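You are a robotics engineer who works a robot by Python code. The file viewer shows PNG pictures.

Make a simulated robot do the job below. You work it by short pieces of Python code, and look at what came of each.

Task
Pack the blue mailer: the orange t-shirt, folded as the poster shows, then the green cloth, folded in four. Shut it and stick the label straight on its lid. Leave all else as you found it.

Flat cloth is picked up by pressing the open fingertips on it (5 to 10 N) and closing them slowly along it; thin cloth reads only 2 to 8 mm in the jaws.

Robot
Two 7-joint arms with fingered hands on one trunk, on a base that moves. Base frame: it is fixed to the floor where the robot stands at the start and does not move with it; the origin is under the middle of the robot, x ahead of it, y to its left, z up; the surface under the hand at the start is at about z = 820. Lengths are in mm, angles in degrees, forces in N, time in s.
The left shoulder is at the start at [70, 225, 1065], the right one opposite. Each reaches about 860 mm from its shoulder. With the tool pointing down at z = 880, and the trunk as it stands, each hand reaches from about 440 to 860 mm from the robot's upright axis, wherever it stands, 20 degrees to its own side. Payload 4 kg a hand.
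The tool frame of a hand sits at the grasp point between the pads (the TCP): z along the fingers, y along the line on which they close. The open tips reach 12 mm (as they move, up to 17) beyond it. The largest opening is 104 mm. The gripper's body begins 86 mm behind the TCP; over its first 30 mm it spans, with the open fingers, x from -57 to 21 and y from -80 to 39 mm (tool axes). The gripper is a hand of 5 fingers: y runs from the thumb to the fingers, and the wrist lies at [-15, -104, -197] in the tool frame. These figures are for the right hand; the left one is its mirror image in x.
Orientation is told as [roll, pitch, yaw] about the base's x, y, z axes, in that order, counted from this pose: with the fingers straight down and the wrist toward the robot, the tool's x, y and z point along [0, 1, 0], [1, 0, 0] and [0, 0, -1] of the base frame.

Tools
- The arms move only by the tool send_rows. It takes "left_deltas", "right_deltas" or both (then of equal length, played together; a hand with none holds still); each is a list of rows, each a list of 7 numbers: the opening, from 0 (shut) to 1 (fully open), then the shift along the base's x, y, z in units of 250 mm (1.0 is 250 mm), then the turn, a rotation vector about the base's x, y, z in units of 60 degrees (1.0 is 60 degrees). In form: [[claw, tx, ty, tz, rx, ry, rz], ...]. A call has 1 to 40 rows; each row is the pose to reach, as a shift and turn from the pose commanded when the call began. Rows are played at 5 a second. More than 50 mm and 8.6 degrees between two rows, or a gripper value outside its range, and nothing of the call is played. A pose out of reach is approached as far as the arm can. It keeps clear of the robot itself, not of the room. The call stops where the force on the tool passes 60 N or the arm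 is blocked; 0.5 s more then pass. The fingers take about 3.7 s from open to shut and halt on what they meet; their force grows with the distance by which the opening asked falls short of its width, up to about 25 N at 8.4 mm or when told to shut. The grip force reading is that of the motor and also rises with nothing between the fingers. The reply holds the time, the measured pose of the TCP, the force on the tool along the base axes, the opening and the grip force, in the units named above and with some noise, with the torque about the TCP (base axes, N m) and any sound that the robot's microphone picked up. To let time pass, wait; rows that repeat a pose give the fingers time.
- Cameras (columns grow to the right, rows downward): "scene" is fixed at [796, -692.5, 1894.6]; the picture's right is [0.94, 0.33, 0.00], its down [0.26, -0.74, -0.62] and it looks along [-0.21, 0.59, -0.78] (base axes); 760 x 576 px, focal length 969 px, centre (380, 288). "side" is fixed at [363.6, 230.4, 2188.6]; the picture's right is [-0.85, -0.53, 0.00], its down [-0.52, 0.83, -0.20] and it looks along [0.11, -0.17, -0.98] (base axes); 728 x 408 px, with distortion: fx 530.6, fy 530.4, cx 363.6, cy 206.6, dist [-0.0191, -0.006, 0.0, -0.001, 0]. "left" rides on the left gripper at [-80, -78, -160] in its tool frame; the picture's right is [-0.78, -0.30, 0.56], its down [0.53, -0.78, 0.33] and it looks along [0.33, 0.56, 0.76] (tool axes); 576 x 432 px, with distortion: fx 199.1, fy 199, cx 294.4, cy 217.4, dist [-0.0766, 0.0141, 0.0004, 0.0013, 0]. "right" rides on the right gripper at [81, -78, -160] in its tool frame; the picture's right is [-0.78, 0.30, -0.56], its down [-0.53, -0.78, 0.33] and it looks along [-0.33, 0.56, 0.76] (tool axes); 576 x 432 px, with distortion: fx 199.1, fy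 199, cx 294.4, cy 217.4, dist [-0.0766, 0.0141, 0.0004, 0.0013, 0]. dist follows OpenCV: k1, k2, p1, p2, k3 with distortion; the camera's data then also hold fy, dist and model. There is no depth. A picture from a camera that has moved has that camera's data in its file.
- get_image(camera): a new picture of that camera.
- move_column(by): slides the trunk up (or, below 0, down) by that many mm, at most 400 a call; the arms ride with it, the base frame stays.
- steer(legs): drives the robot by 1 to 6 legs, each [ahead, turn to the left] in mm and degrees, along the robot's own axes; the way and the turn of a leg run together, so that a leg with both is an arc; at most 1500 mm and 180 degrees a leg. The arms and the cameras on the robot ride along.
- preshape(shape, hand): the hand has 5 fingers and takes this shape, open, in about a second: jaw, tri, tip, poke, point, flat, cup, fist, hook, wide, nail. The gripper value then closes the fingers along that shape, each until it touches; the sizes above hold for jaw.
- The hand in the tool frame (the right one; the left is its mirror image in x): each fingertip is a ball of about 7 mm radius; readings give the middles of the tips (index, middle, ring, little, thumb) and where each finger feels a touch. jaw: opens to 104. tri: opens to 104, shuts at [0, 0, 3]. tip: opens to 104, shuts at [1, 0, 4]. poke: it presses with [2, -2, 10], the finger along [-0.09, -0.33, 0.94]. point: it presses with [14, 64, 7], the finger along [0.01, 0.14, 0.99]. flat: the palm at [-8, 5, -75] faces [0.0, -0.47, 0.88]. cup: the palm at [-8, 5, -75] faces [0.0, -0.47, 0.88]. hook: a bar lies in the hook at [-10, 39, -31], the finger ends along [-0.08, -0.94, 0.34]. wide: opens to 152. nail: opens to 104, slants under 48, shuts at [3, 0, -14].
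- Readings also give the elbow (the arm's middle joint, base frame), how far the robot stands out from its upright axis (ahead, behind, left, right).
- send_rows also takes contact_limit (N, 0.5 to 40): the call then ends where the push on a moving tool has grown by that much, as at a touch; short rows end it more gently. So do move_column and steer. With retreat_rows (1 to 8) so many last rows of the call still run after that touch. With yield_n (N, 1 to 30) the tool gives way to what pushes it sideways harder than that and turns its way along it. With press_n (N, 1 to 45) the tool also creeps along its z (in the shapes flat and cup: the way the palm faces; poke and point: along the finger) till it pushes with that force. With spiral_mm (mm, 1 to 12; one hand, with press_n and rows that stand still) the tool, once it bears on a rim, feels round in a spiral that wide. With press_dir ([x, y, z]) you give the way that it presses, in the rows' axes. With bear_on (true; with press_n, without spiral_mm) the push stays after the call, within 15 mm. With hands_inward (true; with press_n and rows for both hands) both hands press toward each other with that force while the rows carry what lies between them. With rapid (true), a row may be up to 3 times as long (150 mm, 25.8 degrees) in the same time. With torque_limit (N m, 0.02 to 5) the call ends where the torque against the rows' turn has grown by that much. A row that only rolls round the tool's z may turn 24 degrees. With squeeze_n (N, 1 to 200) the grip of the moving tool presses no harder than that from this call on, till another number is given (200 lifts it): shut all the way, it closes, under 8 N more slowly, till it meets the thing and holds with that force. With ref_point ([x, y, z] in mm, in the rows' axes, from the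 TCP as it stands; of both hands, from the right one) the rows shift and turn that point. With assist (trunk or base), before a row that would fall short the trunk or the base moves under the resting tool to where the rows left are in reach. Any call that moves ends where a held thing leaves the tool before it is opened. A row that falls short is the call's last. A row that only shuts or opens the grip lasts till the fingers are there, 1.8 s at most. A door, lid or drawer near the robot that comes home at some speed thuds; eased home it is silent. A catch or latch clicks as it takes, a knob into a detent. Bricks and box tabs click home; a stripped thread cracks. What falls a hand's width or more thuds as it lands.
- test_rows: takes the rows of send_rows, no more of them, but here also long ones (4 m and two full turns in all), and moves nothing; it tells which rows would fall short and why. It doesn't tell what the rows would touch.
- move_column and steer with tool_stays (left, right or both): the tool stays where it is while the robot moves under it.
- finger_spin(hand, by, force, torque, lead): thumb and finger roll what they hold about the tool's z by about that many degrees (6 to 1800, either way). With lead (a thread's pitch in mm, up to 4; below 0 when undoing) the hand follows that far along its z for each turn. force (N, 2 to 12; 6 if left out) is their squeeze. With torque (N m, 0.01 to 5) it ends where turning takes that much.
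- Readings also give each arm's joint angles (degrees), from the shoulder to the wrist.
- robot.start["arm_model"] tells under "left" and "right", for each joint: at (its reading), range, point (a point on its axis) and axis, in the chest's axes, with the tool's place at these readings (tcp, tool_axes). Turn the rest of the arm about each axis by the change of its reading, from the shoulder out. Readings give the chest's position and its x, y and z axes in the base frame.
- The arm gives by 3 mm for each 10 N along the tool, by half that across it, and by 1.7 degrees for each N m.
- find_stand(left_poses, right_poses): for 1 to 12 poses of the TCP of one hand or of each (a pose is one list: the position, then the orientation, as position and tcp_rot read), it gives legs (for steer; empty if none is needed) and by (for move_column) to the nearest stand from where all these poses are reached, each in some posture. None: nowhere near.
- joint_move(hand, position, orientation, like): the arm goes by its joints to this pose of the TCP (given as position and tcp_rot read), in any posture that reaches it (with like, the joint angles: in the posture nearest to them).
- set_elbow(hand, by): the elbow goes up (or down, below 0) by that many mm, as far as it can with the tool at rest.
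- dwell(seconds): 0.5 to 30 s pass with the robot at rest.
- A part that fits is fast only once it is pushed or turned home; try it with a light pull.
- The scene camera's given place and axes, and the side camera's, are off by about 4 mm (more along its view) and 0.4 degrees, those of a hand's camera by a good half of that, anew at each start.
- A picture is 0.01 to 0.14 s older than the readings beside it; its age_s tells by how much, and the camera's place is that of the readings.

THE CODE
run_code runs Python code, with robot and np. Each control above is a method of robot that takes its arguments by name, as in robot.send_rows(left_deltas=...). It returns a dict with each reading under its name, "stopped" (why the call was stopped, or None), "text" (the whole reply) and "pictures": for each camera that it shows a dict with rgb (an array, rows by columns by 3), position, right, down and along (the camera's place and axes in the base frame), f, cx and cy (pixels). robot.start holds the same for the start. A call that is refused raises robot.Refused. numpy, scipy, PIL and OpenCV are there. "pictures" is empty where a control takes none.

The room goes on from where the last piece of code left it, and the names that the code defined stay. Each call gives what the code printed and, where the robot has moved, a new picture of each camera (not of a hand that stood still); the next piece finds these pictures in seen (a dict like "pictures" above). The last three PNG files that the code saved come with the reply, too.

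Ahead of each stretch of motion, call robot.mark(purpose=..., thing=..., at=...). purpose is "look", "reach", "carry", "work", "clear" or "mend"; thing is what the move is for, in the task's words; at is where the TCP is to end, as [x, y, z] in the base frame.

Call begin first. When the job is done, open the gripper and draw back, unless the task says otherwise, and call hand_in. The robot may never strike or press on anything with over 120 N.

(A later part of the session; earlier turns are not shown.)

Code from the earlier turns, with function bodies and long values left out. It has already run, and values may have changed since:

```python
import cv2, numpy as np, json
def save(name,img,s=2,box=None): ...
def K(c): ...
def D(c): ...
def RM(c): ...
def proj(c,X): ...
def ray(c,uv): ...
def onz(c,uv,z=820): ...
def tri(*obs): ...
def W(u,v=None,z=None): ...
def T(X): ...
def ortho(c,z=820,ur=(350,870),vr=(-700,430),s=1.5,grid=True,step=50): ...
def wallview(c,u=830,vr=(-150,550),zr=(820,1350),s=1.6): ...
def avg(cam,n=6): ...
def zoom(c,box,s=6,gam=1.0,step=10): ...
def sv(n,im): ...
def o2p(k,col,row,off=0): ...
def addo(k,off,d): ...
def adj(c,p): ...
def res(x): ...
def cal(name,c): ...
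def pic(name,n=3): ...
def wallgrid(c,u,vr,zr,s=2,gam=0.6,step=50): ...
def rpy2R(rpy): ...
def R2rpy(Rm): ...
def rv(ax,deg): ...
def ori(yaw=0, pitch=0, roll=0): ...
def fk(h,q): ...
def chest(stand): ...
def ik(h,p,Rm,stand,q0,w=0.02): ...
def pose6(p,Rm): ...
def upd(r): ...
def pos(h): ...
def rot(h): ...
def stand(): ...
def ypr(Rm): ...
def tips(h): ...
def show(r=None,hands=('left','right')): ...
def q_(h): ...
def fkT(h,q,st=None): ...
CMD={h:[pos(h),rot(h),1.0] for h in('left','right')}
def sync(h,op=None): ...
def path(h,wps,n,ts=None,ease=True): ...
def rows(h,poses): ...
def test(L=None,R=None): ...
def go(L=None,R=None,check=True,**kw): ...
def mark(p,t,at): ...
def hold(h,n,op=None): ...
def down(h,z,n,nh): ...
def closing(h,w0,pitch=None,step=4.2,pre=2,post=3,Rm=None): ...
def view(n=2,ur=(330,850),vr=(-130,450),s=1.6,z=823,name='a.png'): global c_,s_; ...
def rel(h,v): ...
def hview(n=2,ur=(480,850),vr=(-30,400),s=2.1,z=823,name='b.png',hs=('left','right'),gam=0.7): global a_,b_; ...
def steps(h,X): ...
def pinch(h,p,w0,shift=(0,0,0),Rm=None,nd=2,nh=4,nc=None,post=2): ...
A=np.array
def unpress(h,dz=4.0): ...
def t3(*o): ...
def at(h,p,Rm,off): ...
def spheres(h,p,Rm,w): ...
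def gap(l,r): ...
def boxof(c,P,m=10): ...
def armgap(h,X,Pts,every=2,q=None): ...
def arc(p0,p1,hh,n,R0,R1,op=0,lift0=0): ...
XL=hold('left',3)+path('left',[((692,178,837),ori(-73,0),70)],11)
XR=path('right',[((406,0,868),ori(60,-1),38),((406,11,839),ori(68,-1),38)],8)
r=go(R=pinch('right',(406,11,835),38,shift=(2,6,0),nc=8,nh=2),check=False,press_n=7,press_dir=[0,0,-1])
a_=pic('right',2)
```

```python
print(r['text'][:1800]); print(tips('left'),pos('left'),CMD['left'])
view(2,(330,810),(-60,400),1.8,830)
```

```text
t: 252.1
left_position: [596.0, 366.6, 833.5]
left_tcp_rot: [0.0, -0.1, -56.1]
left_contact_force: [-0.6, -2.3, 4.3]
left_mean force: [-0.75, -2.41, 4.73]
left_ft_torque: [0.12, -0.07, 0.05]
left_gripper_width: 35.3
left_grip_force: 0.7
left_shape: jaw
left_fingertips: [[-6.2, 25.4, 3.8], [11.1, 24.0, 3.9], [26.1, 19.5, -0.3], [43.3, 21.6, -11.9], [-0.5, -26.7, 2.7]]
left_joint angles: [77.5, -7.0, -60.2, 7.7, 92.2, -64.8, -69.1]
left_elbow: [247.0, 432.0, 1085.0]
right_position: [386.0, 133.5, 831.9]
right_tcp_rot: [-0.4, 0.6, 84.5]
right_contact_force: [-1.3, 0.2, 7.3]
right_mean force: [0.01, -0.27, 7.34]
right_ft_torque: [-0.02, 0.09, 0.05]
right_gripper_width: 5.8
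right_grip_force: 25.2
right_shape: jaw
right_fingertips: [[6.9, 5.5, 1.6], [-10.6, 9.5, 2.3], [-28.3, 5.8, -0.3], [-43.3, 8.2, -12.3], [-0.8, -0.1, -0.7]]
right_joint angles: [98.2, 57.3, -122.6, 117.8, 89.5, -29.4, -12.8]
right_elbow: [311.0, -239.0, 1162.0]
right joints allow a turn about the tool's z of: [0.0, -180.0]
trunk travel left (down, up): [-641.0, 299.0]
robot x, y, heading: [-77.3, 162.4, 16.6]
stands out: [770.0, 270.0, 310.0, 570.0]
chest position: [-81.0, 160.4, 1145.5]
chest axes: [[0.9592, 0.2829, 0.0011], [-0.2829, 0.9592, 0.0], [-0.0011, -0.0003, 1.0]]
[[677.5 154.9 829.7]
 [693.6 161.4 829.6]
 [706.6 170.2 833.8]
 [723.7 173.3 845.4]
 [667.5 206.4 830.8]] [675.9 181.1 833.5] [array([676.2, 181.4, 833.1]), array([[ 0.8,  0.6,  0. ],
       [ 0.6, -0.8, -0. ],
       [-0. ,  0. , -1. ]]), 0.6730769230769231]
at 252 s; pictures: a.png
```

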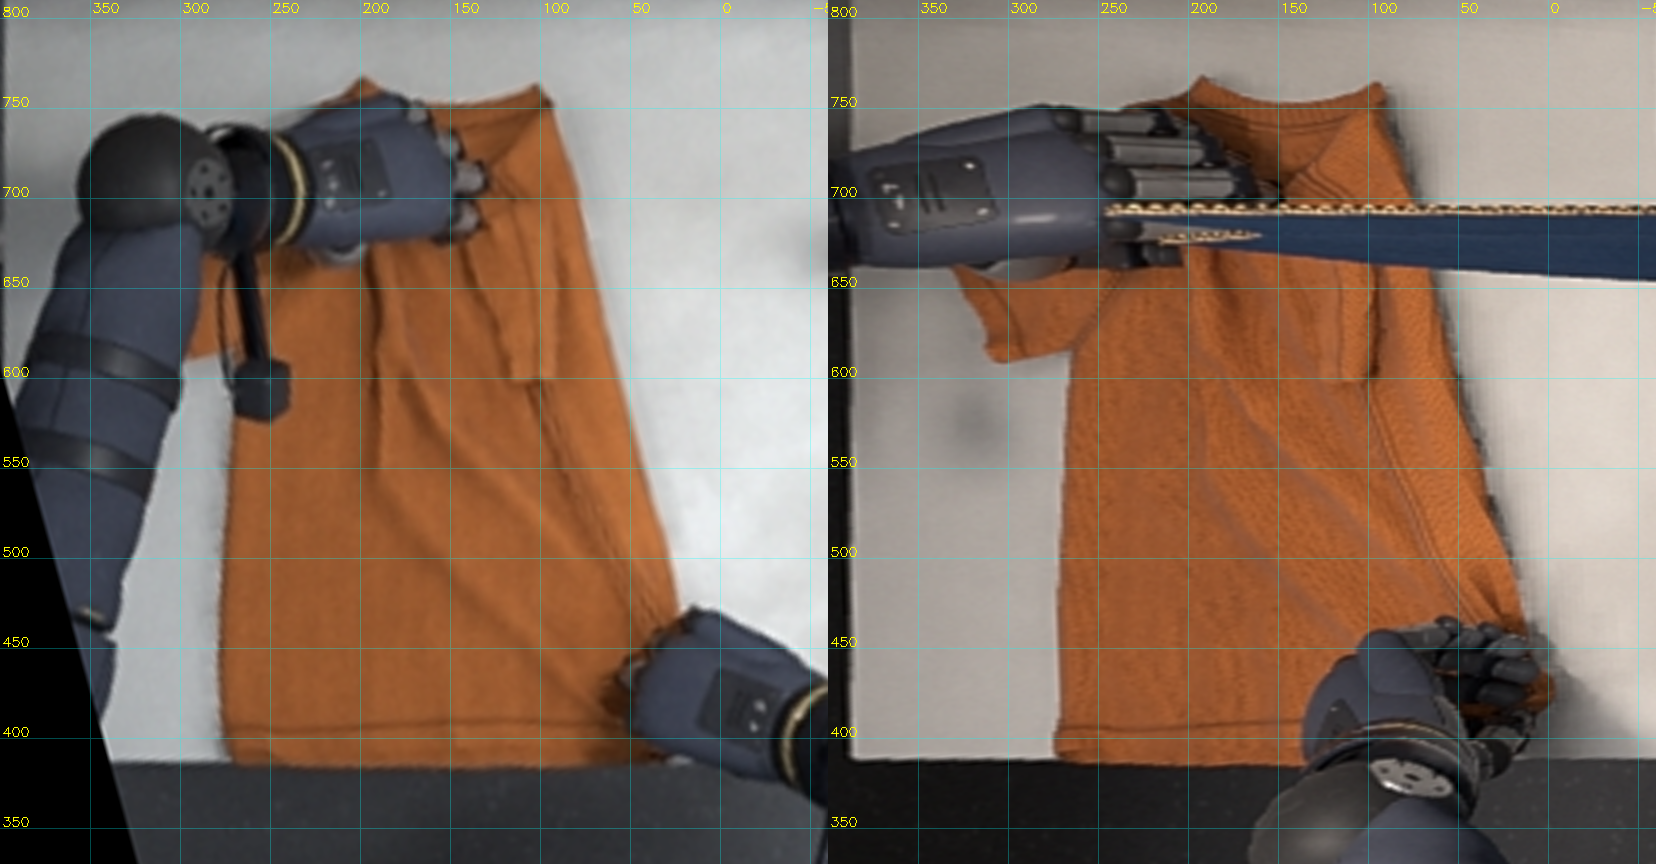

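```python
unpress('right'); sync('left',35/104)
mark('mend','orange t-shirt',(404,72,844))
XR=path('right',[((408,24,855),None,0),((406,46,868),ori(72,-8),0),((404,69,854),ori(76,-14),0),((404,72,845),ori(76,-14),0)],9)
XL=path('left',[(CMD['left'][0]+A([-2,0,-0.5]),None,72)],9,ease=False)
r=go(XL,XR,check=False)
view(2,(330,810),(-60,400),1.8,830)
a_=pic('right',2);b_=pic('left',2);sv('b.png',np.hstack([zoom(a_,(190,170,370,330),4.4,0.7),zoom(b_,(400,0,576,160),4.4,0.7)]))
```

```text
t 254.4 stopped: None
  > left joints allow a turn about the tool's z of: [0.0, 0.0]
  > right joints allow a turn about the tool's z of: [160.0, -170.0]
stand [ -31.3  176.9   -0.2 1145.3]
left [676.2 180.8 833.4] ypr [-72.6   0.3   0. ] F [-0.3 -0.7  4.9] w 70.6 g 17.7 elbow [ 360.  353. 1079.] q [ 77.  -5. -61.  12.  92. -65. -67.]
right [403.9  71.5 846.2] ypr [ 76.2 -14.3   0.3] F [ 0.1  1.2 -0.4] w 2.2 g 24.8 elbow [ 301. -245. 1193.] q [ 102.   39. -121.  114.   93.  -43.   -6.]
at 255 s; pictures: scene, right, side, a.png, b.png
```

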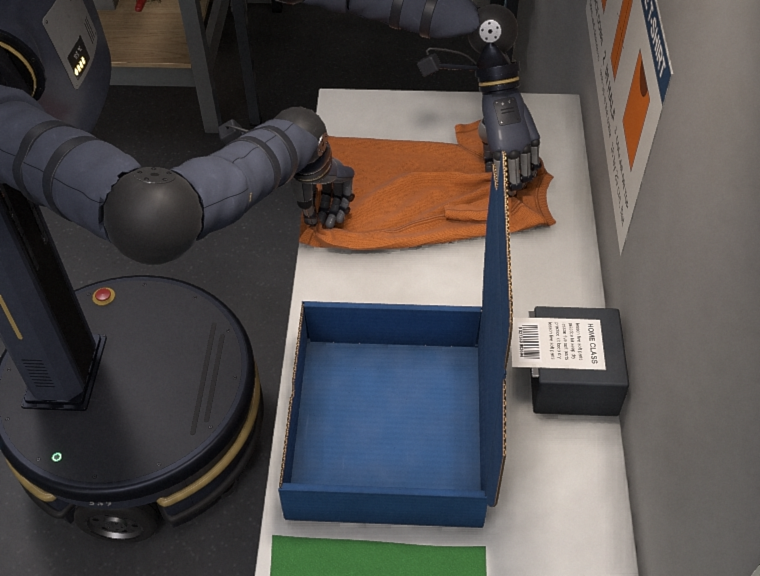

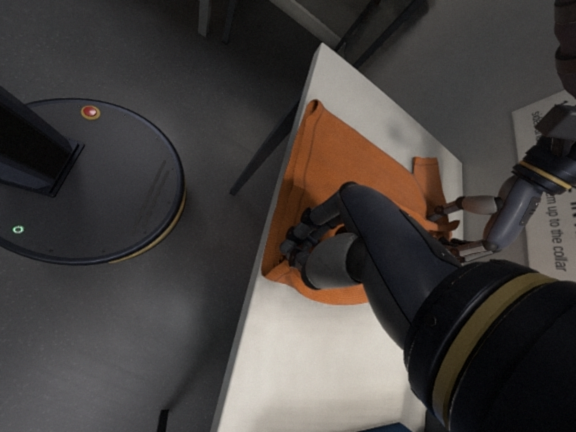

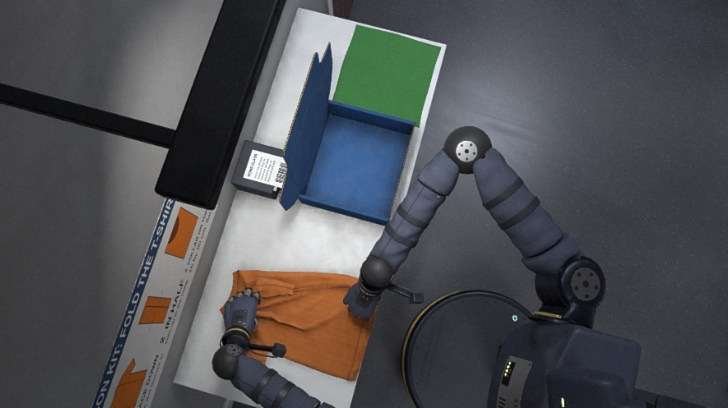

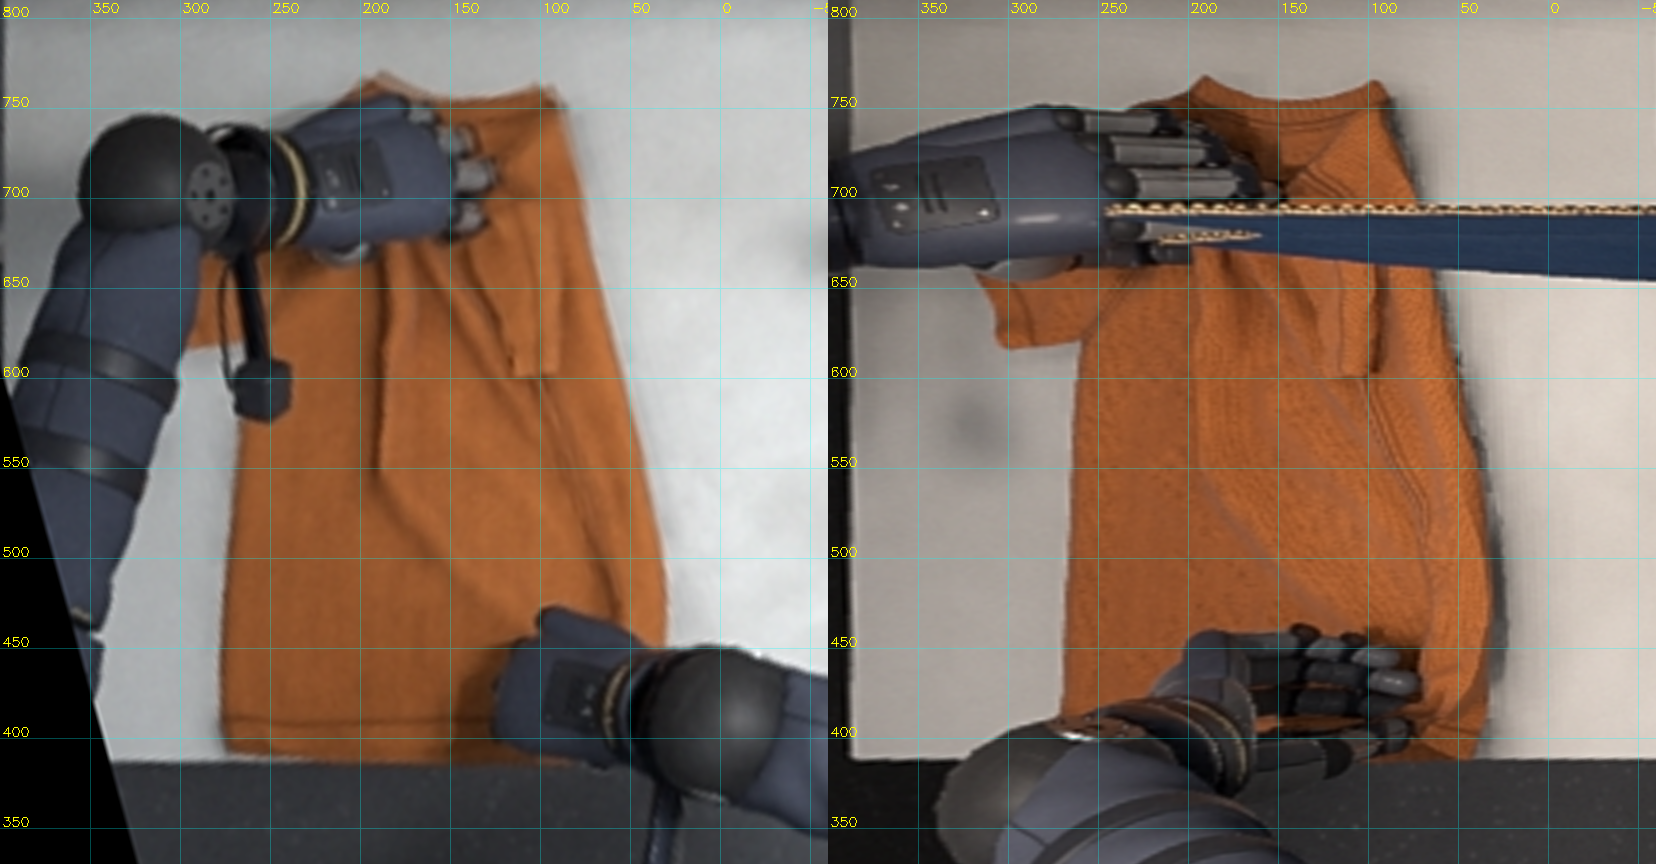

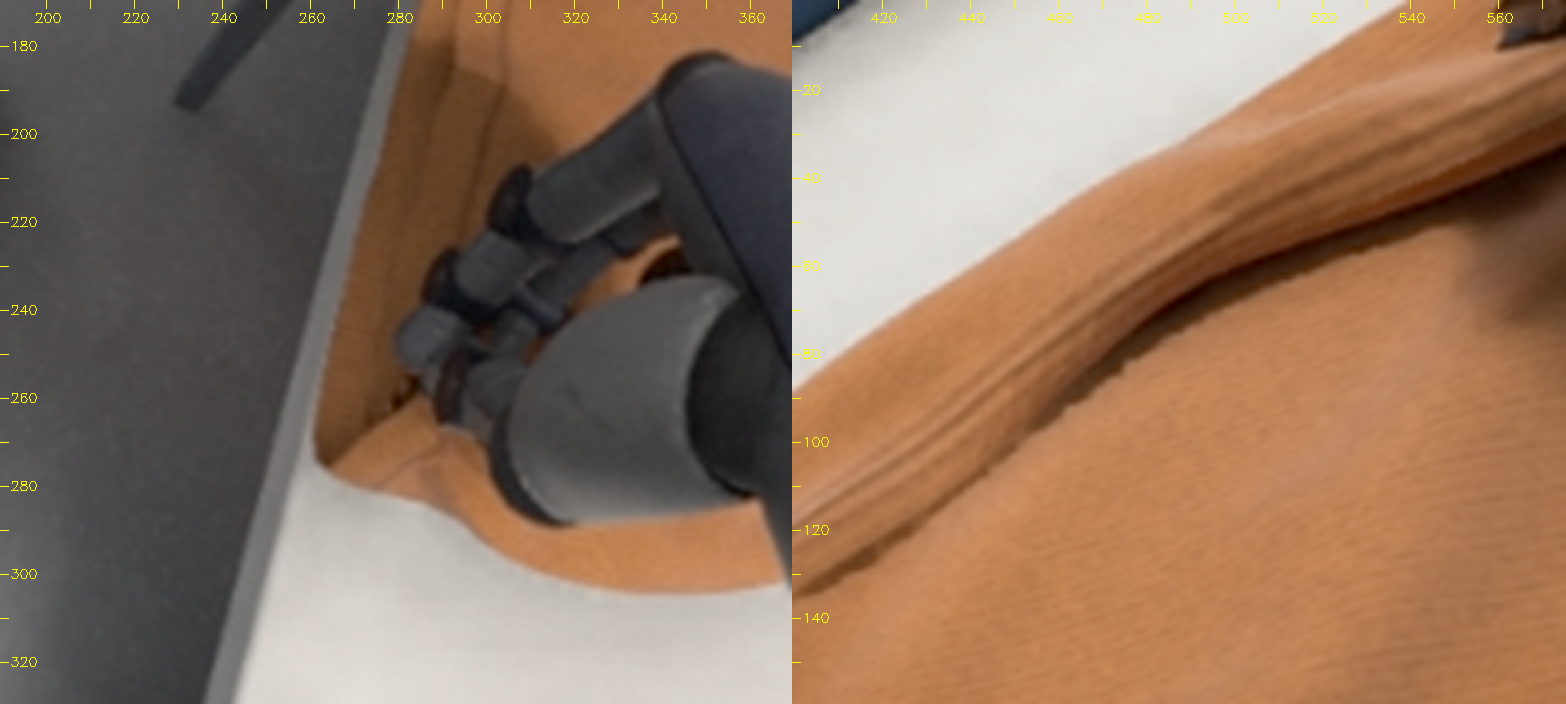

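```python
g=robot.get_image(camera='left'); print(g['text'][:900])
b_=pic('left',1); s_=pic('side',1); c_=pic('scene',1)
sv('a.png',np.hstack([ortho(s_,830,(330,810),(-60,400),1.8),ortho(c_,830,(330,810),(-60,400),1.8)]))
sv('b.png',zoom(b_,(200,150,400,340),5,0.7))
```

```text
taken
at 255 s; pictures: a.png, b.png
```

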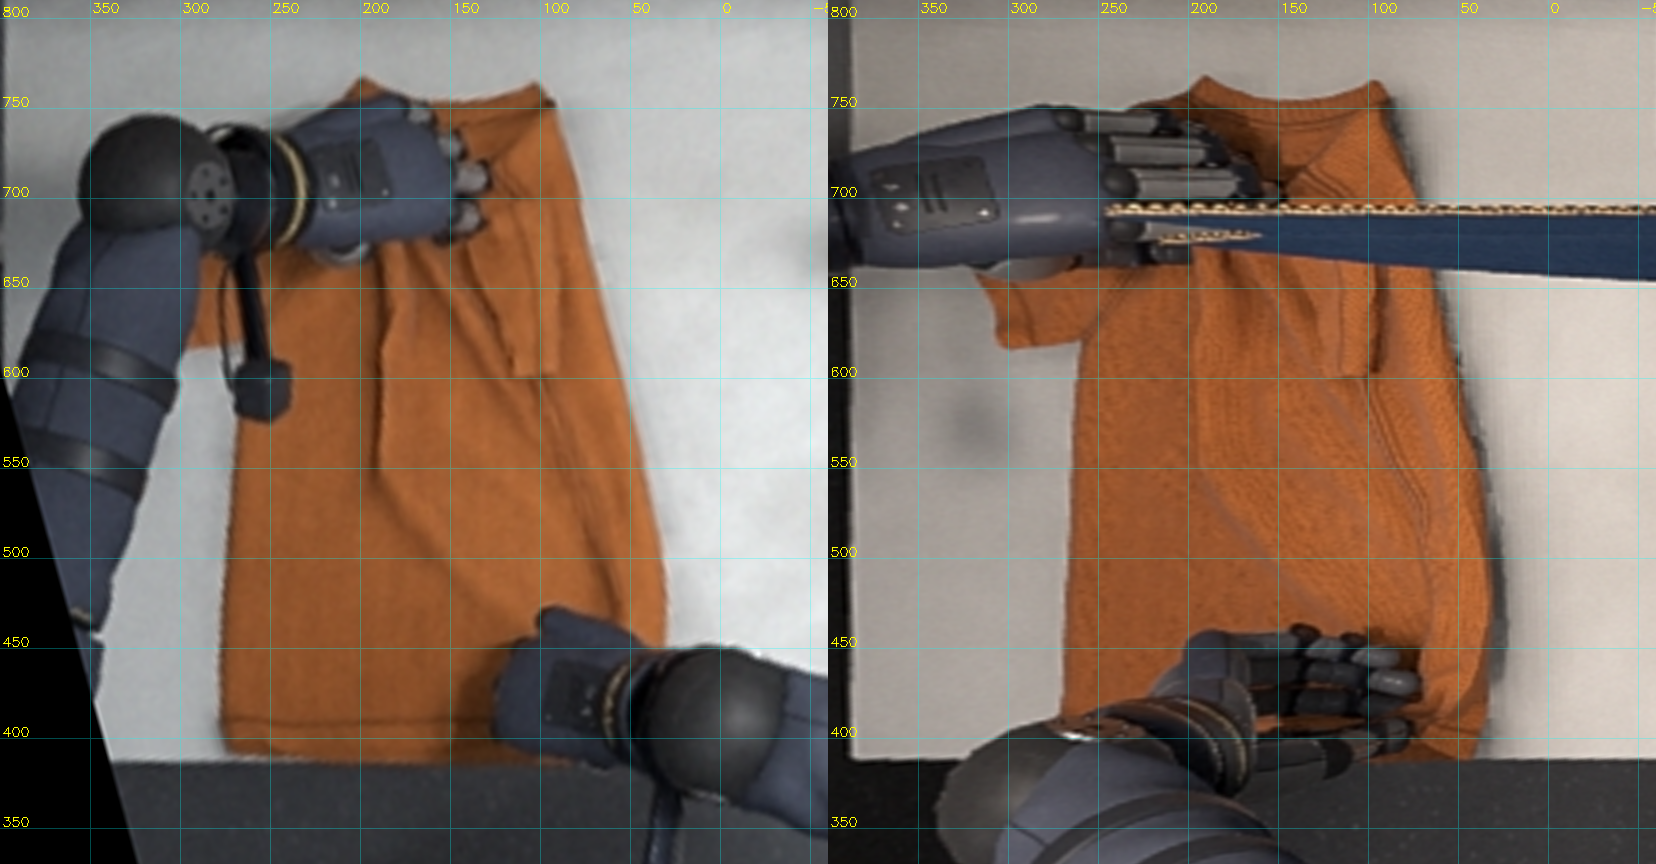

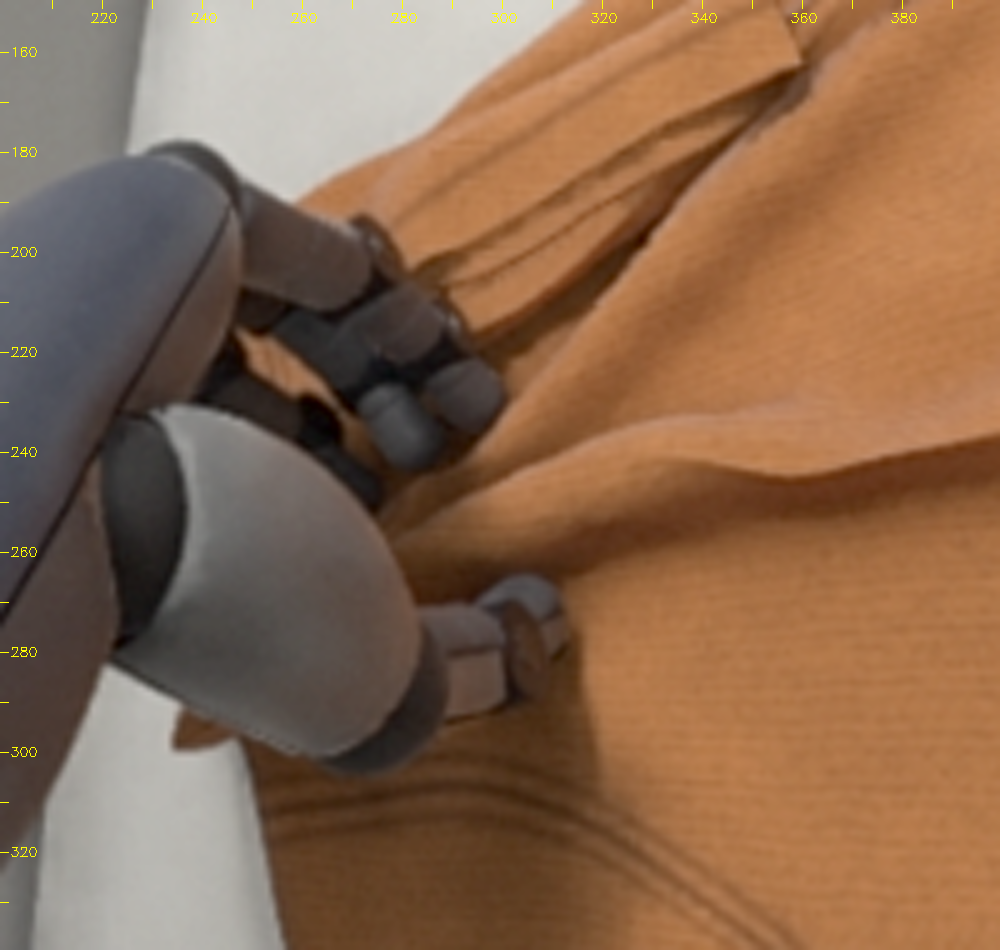

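```python
sync('left',36/104)
mark('mend','orange t-shirt',(420,160,880))
XR=path('right',[((402,100,846),ori(76,-16),0),((402,104,841),None,0),((402,107,841),None,14),((402,114,842),None,26),((404,152,843),ori(74,-10),30),((412,175,880),ori(66,-2),36)],18,ts=[5,6.5,9,11,15,18],ease=False)
pl=CMD['left'][0]
XL=path('left',[(pl+A([-3,0,-0.3]),None,82)],8,ease=False); XL+=[XL[-1]]*2
CMD['left']=list(XL[-1]); XL+=path('left',[(pl+A([-8,6,22]),None,82),((660,290,895),ori(-58,6),50)],8,ts=[2.5,8],ease=False); sync('left',36/104)
print(steps('left',XL),steps('right',XR),min(gap((a[0],a[1],a[2]*104),(b[0],b[1],b[2]*104))[0] for a,b in zip(XL,XR)))
r=go(XL,XR)
if r:
  view(2,(330,810),(-60,400),1.8,830)
  a_=pic('right',2);b_=pic('left',2);sv('b.png',np.hstack([cv2.resize(b_['rgb'],None,fx=1.5,fy=1.5),cv2.resize(a_['rgb'],None,fx=1.5,fy=1.5)]))
```

```text
(np.float64(29.2), np.float64(2.8)) (np.float64(19.0), np.float64(3.8)) 119.9
test: every row is in reach
t 260.0 stopped: None
  > left joints allow a turn about the tool's z of: [30.0, -150.0]
  > right joints allow a turn about the tool's z of: [150.0, -180.0]
stand [ -30.6  176.9   -0.2 1146.2]
left [659.5 290.8 891.8] ypr [-58.    5.7   0. ] F [-0.5  1.   0.2] w 50.5 g 0.0 elbow [ 328.  542. 1066.] q [ 73.  28. -69.  61.  94. -56. -34.]
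right [411.9 174.9 881.3] ypr [66.  -2.3  0.5] F [-1.7  2.8 -0.6] w 35.0 g 0.0 elbow [ 327. -202. 1197.] q [ 102.   31. -116.  115.   76.  -35.   26.]
at 260 s; pictures: scene, right, left, side, a.png, b.png
```

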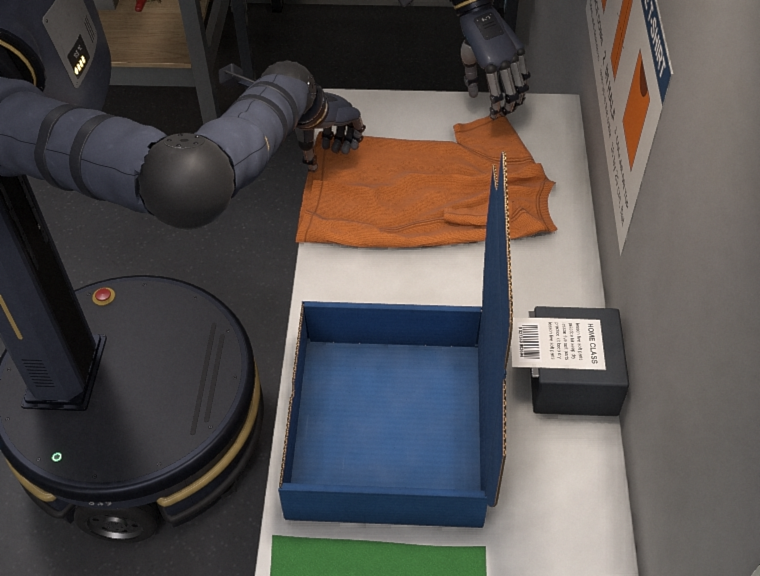

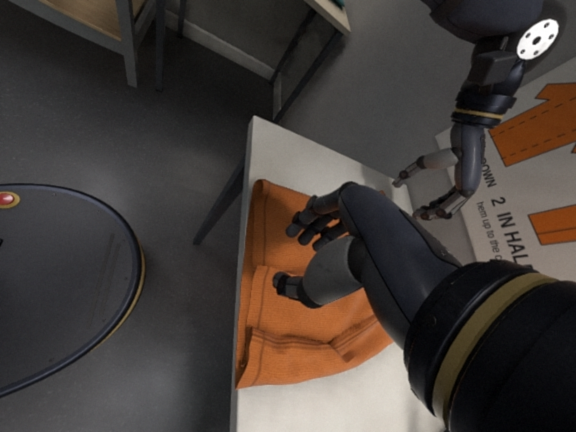

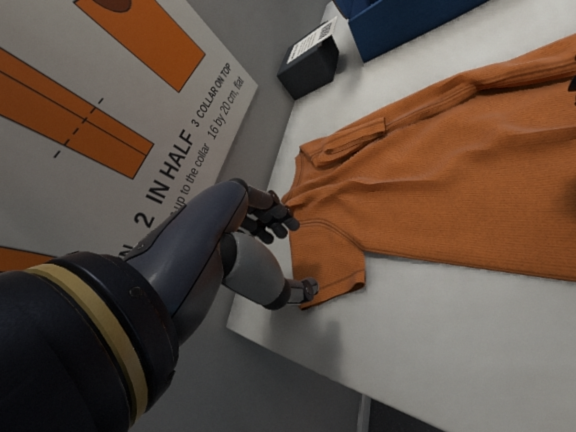

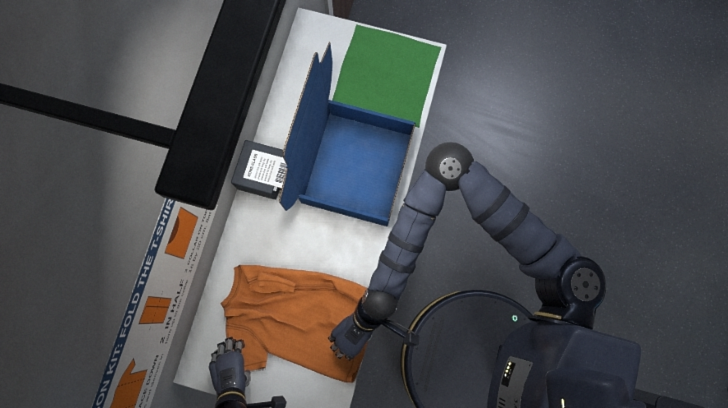

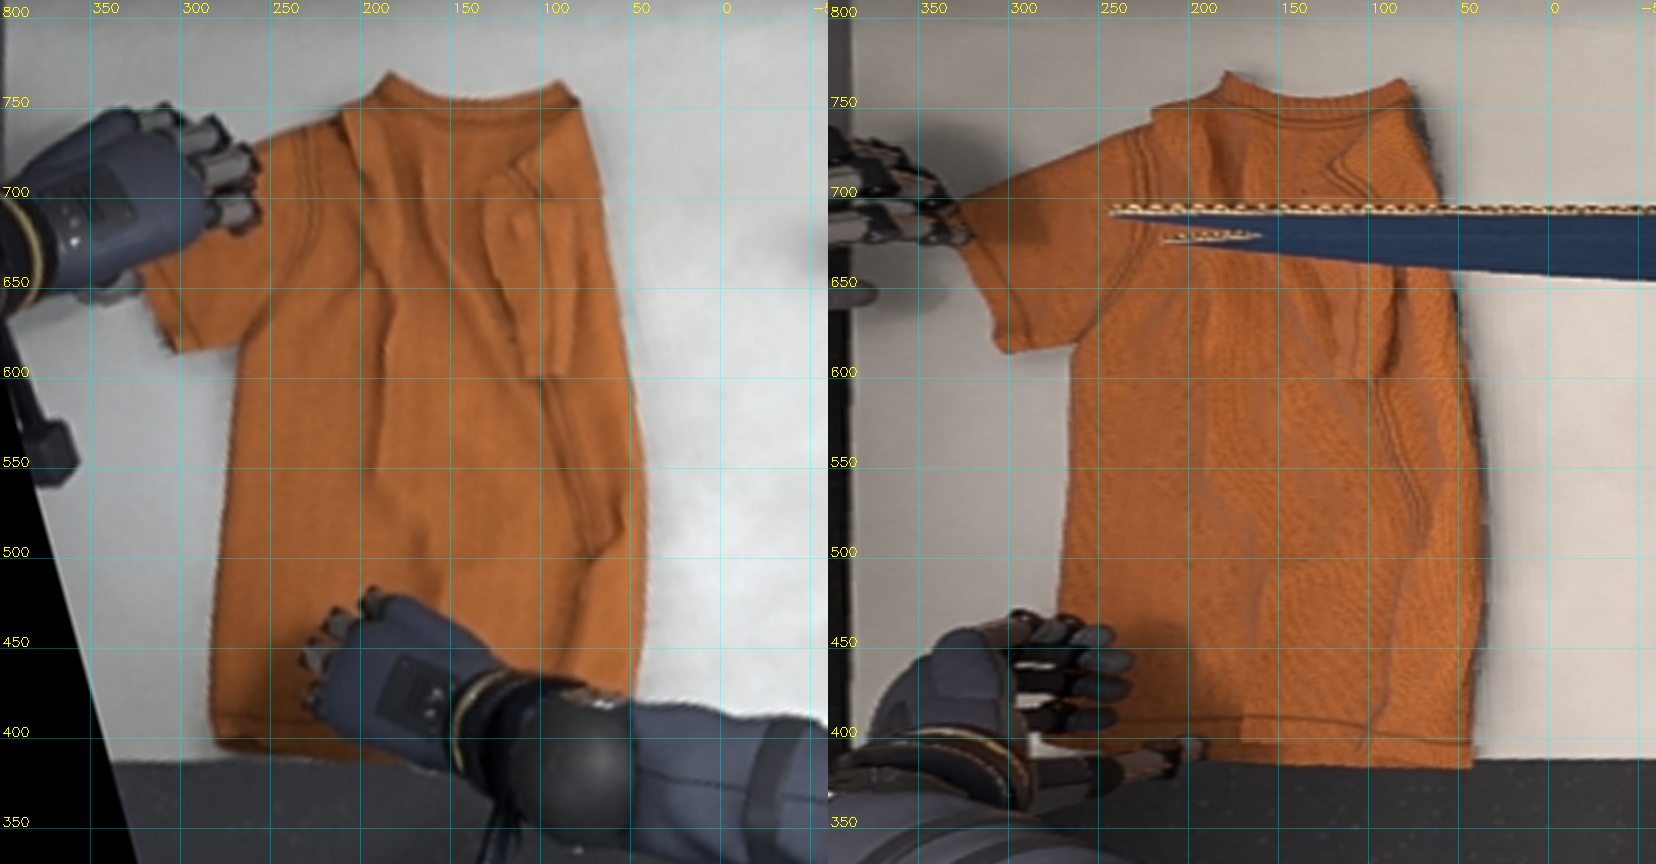

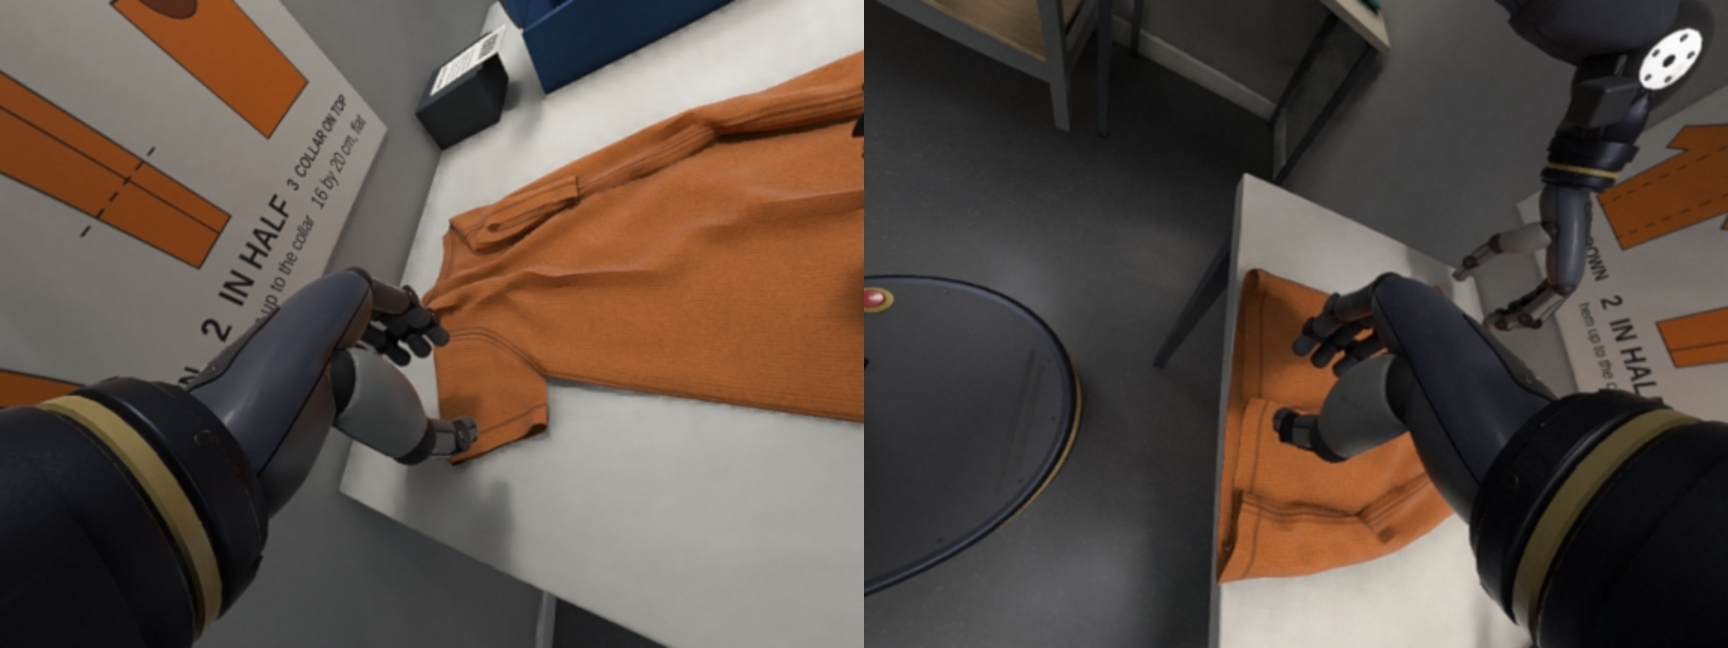

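```python
mark('mend','orange t-shirt',(682,314,835))
XL=path('left',[((680,312,868),ori(-58,3),38),((682,314,839),ori(-58,1),38)],8)
XR=path('right',[((409,255,872),ori(76,1),38),((409,268,839),ori(78,2),38)],8)
r=go(XL,XR)
if r:
  XL=pinch('left',(682,314,835),38,nc=8,nh=2);XR=pinch('right',(409,268,835),38,shift=(-1,-7,0),nc=8,nh=2)
  r=go(XL,XR,check=False,press_n=7,press_dir=[0,0,-1])
  view(2,(330,810),(-60,400),1.8,828)
  a_=pic('right',2);b_=pic('left',2)
  sv('b.png',np.hstack([zoom(b_,(220,170,400,330),4.4,0.7),zoom(a_,(190,170,370,330),4.4,0.7)]))
```

```text
test: every row is in reach
t 262.2 stopped: None
  > left joints allow a turn about the tool's z of: [10.0, -130.0]
  > right joints allow a turn about the tool's z of: [0.0, 0.0]
stand [ -30.6  176.8   -0.2 1146.1]
left [681.5 315.3 836. ] ypr [-58.1   0.9   0. ] F [-0.3 -1.3 -0.9] w 38.8 g 0.1 elbow [ 340.  504. 1054.] q [ 72.  21. -69.  44.  94. -58. -46.]
right [409.2 267.6 839.4] ypr [78.1  1.8  0.1] F [-0.8  1.  -0.7] w 37.2 g 0.1 elbow [ 360. -126. 1155.] q [  93.   17. -114.  103.   78.  -29.   14.]
t 267.3 stopped: None
  > left_mean force: [-1.13, -0.59, 7.98]
  > right_mean force: [-1.15, 1.72, 6.8]
  > right_touch: [[6.0, 11.0, 12.3], -, -, -, -]
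  > left joints allow a turn about the tool's z of: [10.0, -130.0]
  > right joints allow a turn about the tool's z of: [0.0, 0.0]
stand [ -32.4  176.5   -0.2 1146.1]
left [681.5 313.2 833.1] ypr [-58.2   1.4   0.2] F [-2.1 -0.5  8.1] w 5.5 g 24.7 elbow [ 341.  502. 1051.] q [ 71.  21. -68.  43.  94. -58. -47.]
right [408.7 261.6 831.3] ypr [78.1  2.2  0.1] F [0.6 1.5 6.8] w 5.8 g 25.0 elbow [ 358. -132. 1148.] q [  92.   18. -114.  103.   77.  -28.   14.]
at 268 s; pictures: scene, right, left, side, a.png, b.png
```

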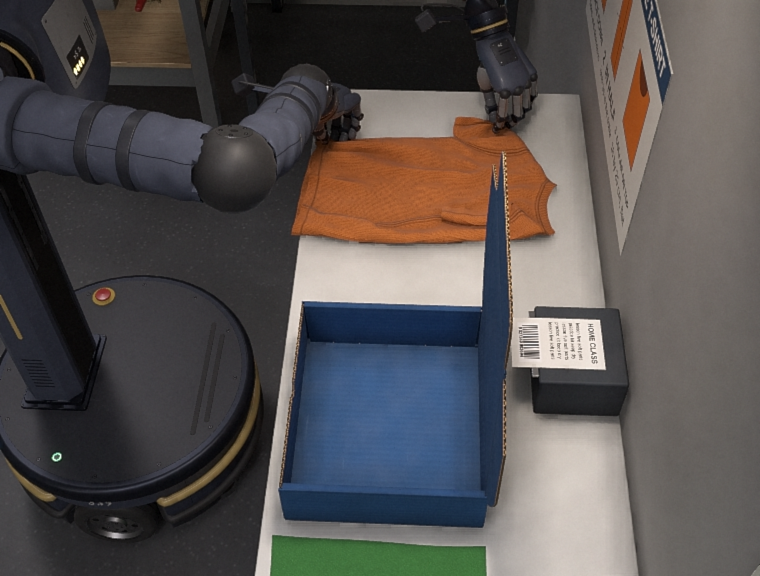

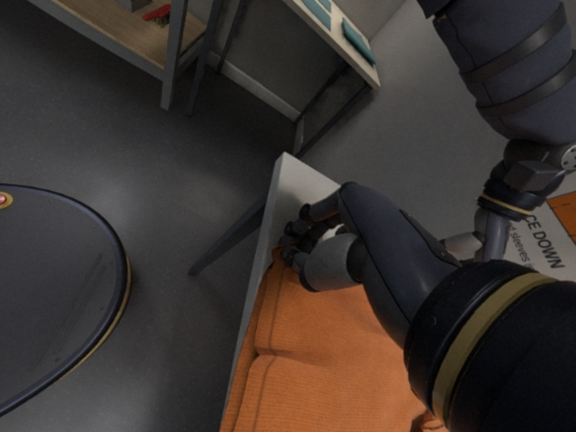

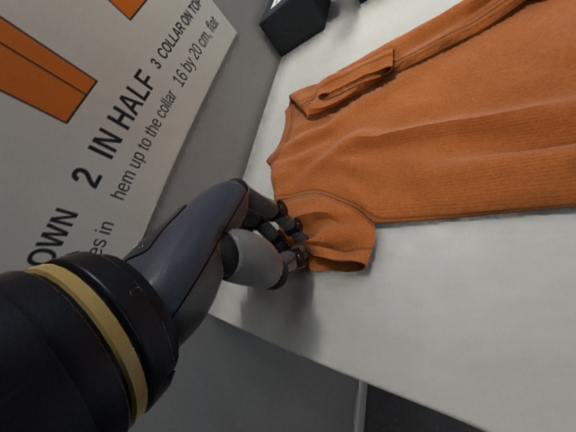

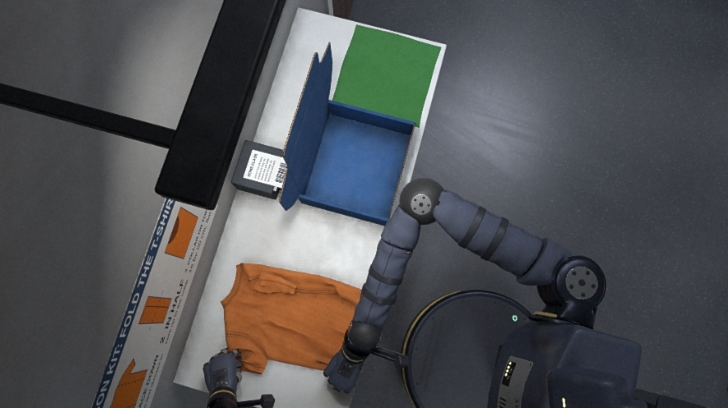

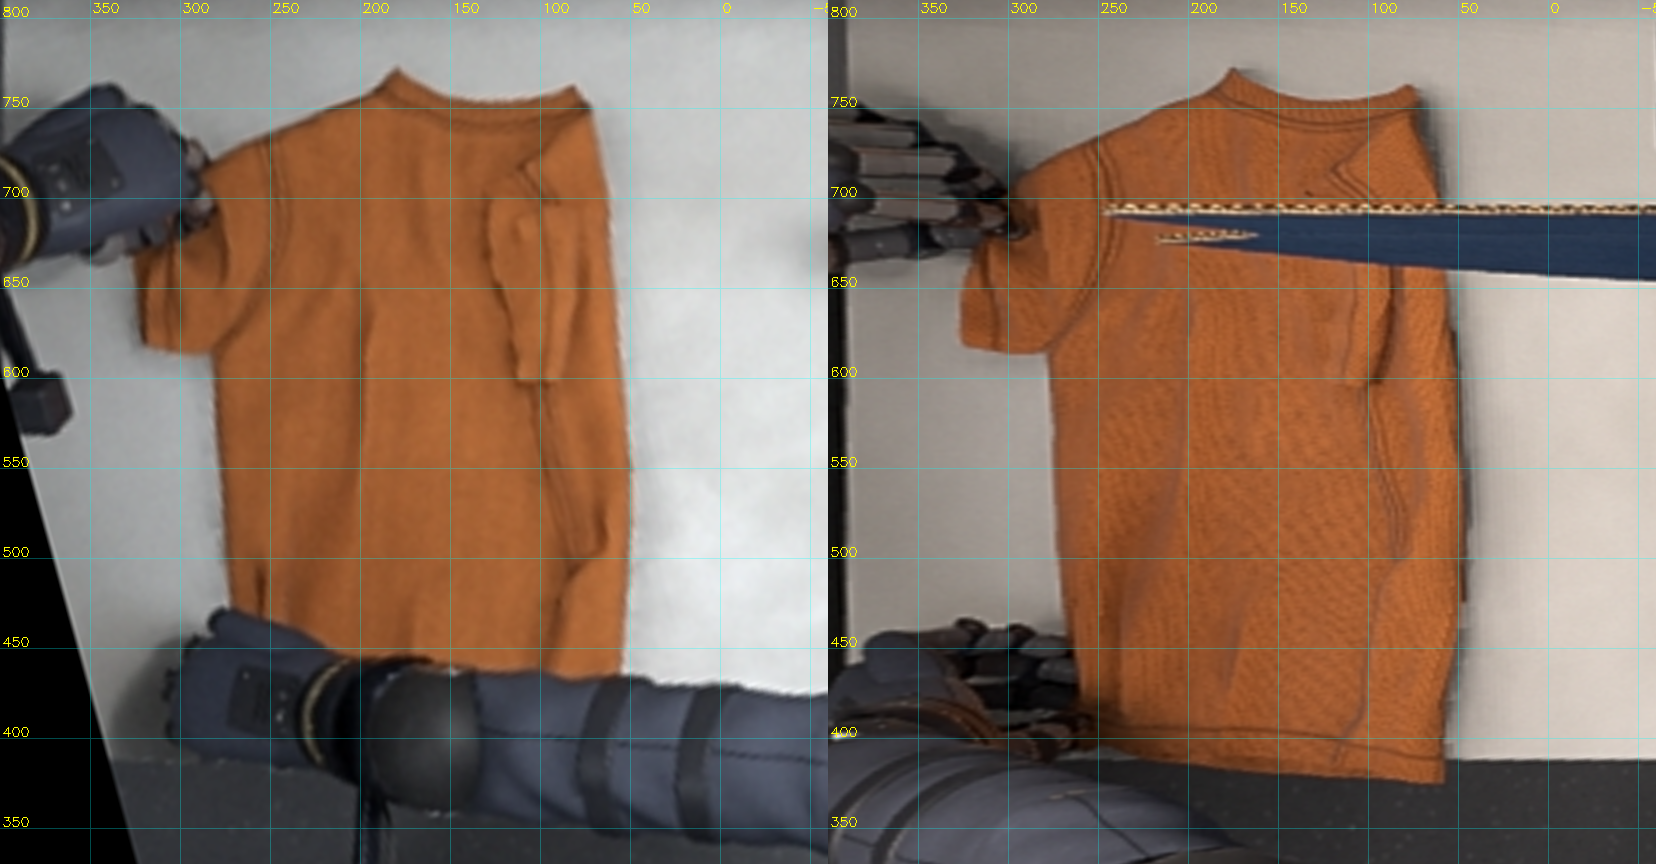

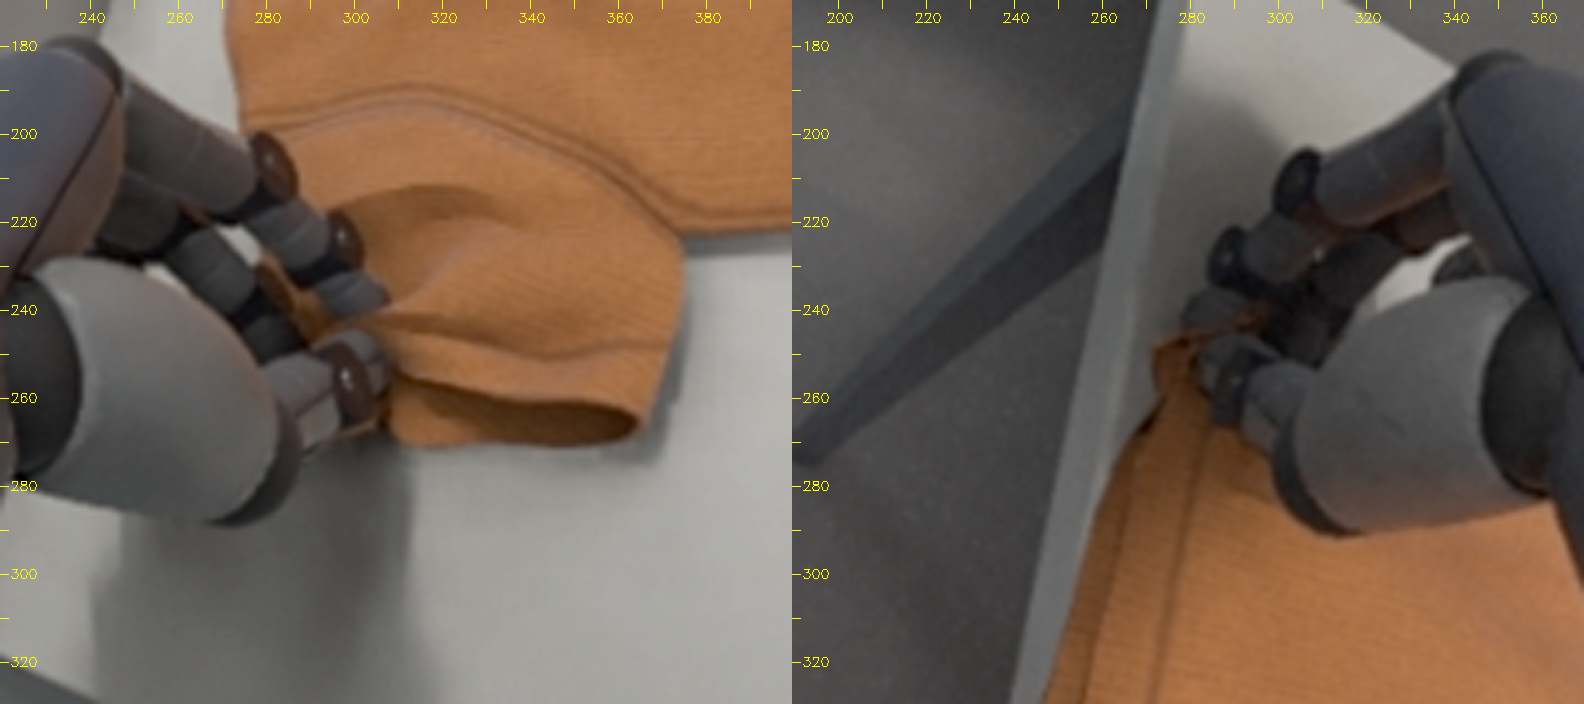

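```python
unpress('left');unpress('right')
mark('work','orange t-shirt',(680,111,852))
for yl,pl_ in ((-50,-8),(-42,-4),(-35,0)):
    XL=arc(CMD['left'][0],(680,112,853),78,17,CMD['left'][1],ori(yl,pl_))
    XR=arc(CMD['right'][0],(406,163,843),40,17,CMD['right'][1],ori(78,16))
    cl,cr=CMD['left'],CMD['right']; CMD['left']=list(XL[-1]);CMD['right']=list(XR[-1])
    XL2=path('left',[((680,110,851),None,12),((679,104,851),None,24),((676,80,852),None,30),((672,80,885),None,34)],11,ts=[2.5,4.5,8,11],ease=False)
    XR2=path('right',[((406,161,842),None,12),((405,155,842),ori(78,10),24),((404,124,842),ori(76,4),30),((408,112,878),ori(70,2),34)],11,ts=[2.5,4.5,8,11],ease=False)
    CMD['left'],CMD['right']=cl,cr
    print(yl,steps('left',XL+XL2),min(gap((a[0],a[1],a[2]*104),(b[0],b[1],b[2]*104))[0] for a,b in zip(XL+XL2,XR+XR2)))
    if test(XL+XL2,XR+XR2):
        r=go(XL,XR,check=False); break
view(2,(330,810),(-60,400),1.8,830)
a_=pic('right',2);b_=pic('left',2);sv('b.png',np.hstack([cv2.resize(b_['rgb'],None,fx=1.5,fy=1.5),cv2.resize(a_['rgb'],None,fx=1.5,fy=1.5)]))
```

```text
-50 (np.float64(23.8), np.float64(0.9)) 107.7
test: left hand would fall short: row 15, 16, 17, 18, 19, 20, 21, 22, 23, 24, 25, 26, 27, 28 (row 15: the arm is stretched; short by 9.0 mm and 0.0 degrees; no clear posture reaches the last pose from here; it does with the base 100.0 mm ahead and 0.0 to the left; it does with the tool turned by [6.0, -29.0, -3.0] degrees about the base axes; with assist the robot looks for a place from which the rows are in reach)
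-42 (np.float64(23.8), np.float64(1.3)) 100.9
test: every row is in reach
t 271.9 stopped: None
  > left joints allow a turn about the tool's z of: [0.0, -50.0]
  > right joints allow a turn about the tool's z of: [0.0, 0.0]
stand [ -30.7  176.8   -0.2 1146.4]
left [680.3 113.7 850. ] ypr [-41.9  -4.6   0.1] F [-0.6 -1.4 -0.9] w 2.3 g 24.2 elbow [ 360.  343. 1088.] q [ 79.  -6. -83.  28.  82. -52.  -9.]
right [405.7 162.  842.6] ypr [77.8 15.4  0.2] F [-0.6  0.1  1.1] w 1.4 g 25.0 elbow [ 294. -258. 1133.] q [  89.   42. -116.  114.   90.  -14.  -14.]
at 272 s; pictures: scene, right, left, side, a.png, b.png
```

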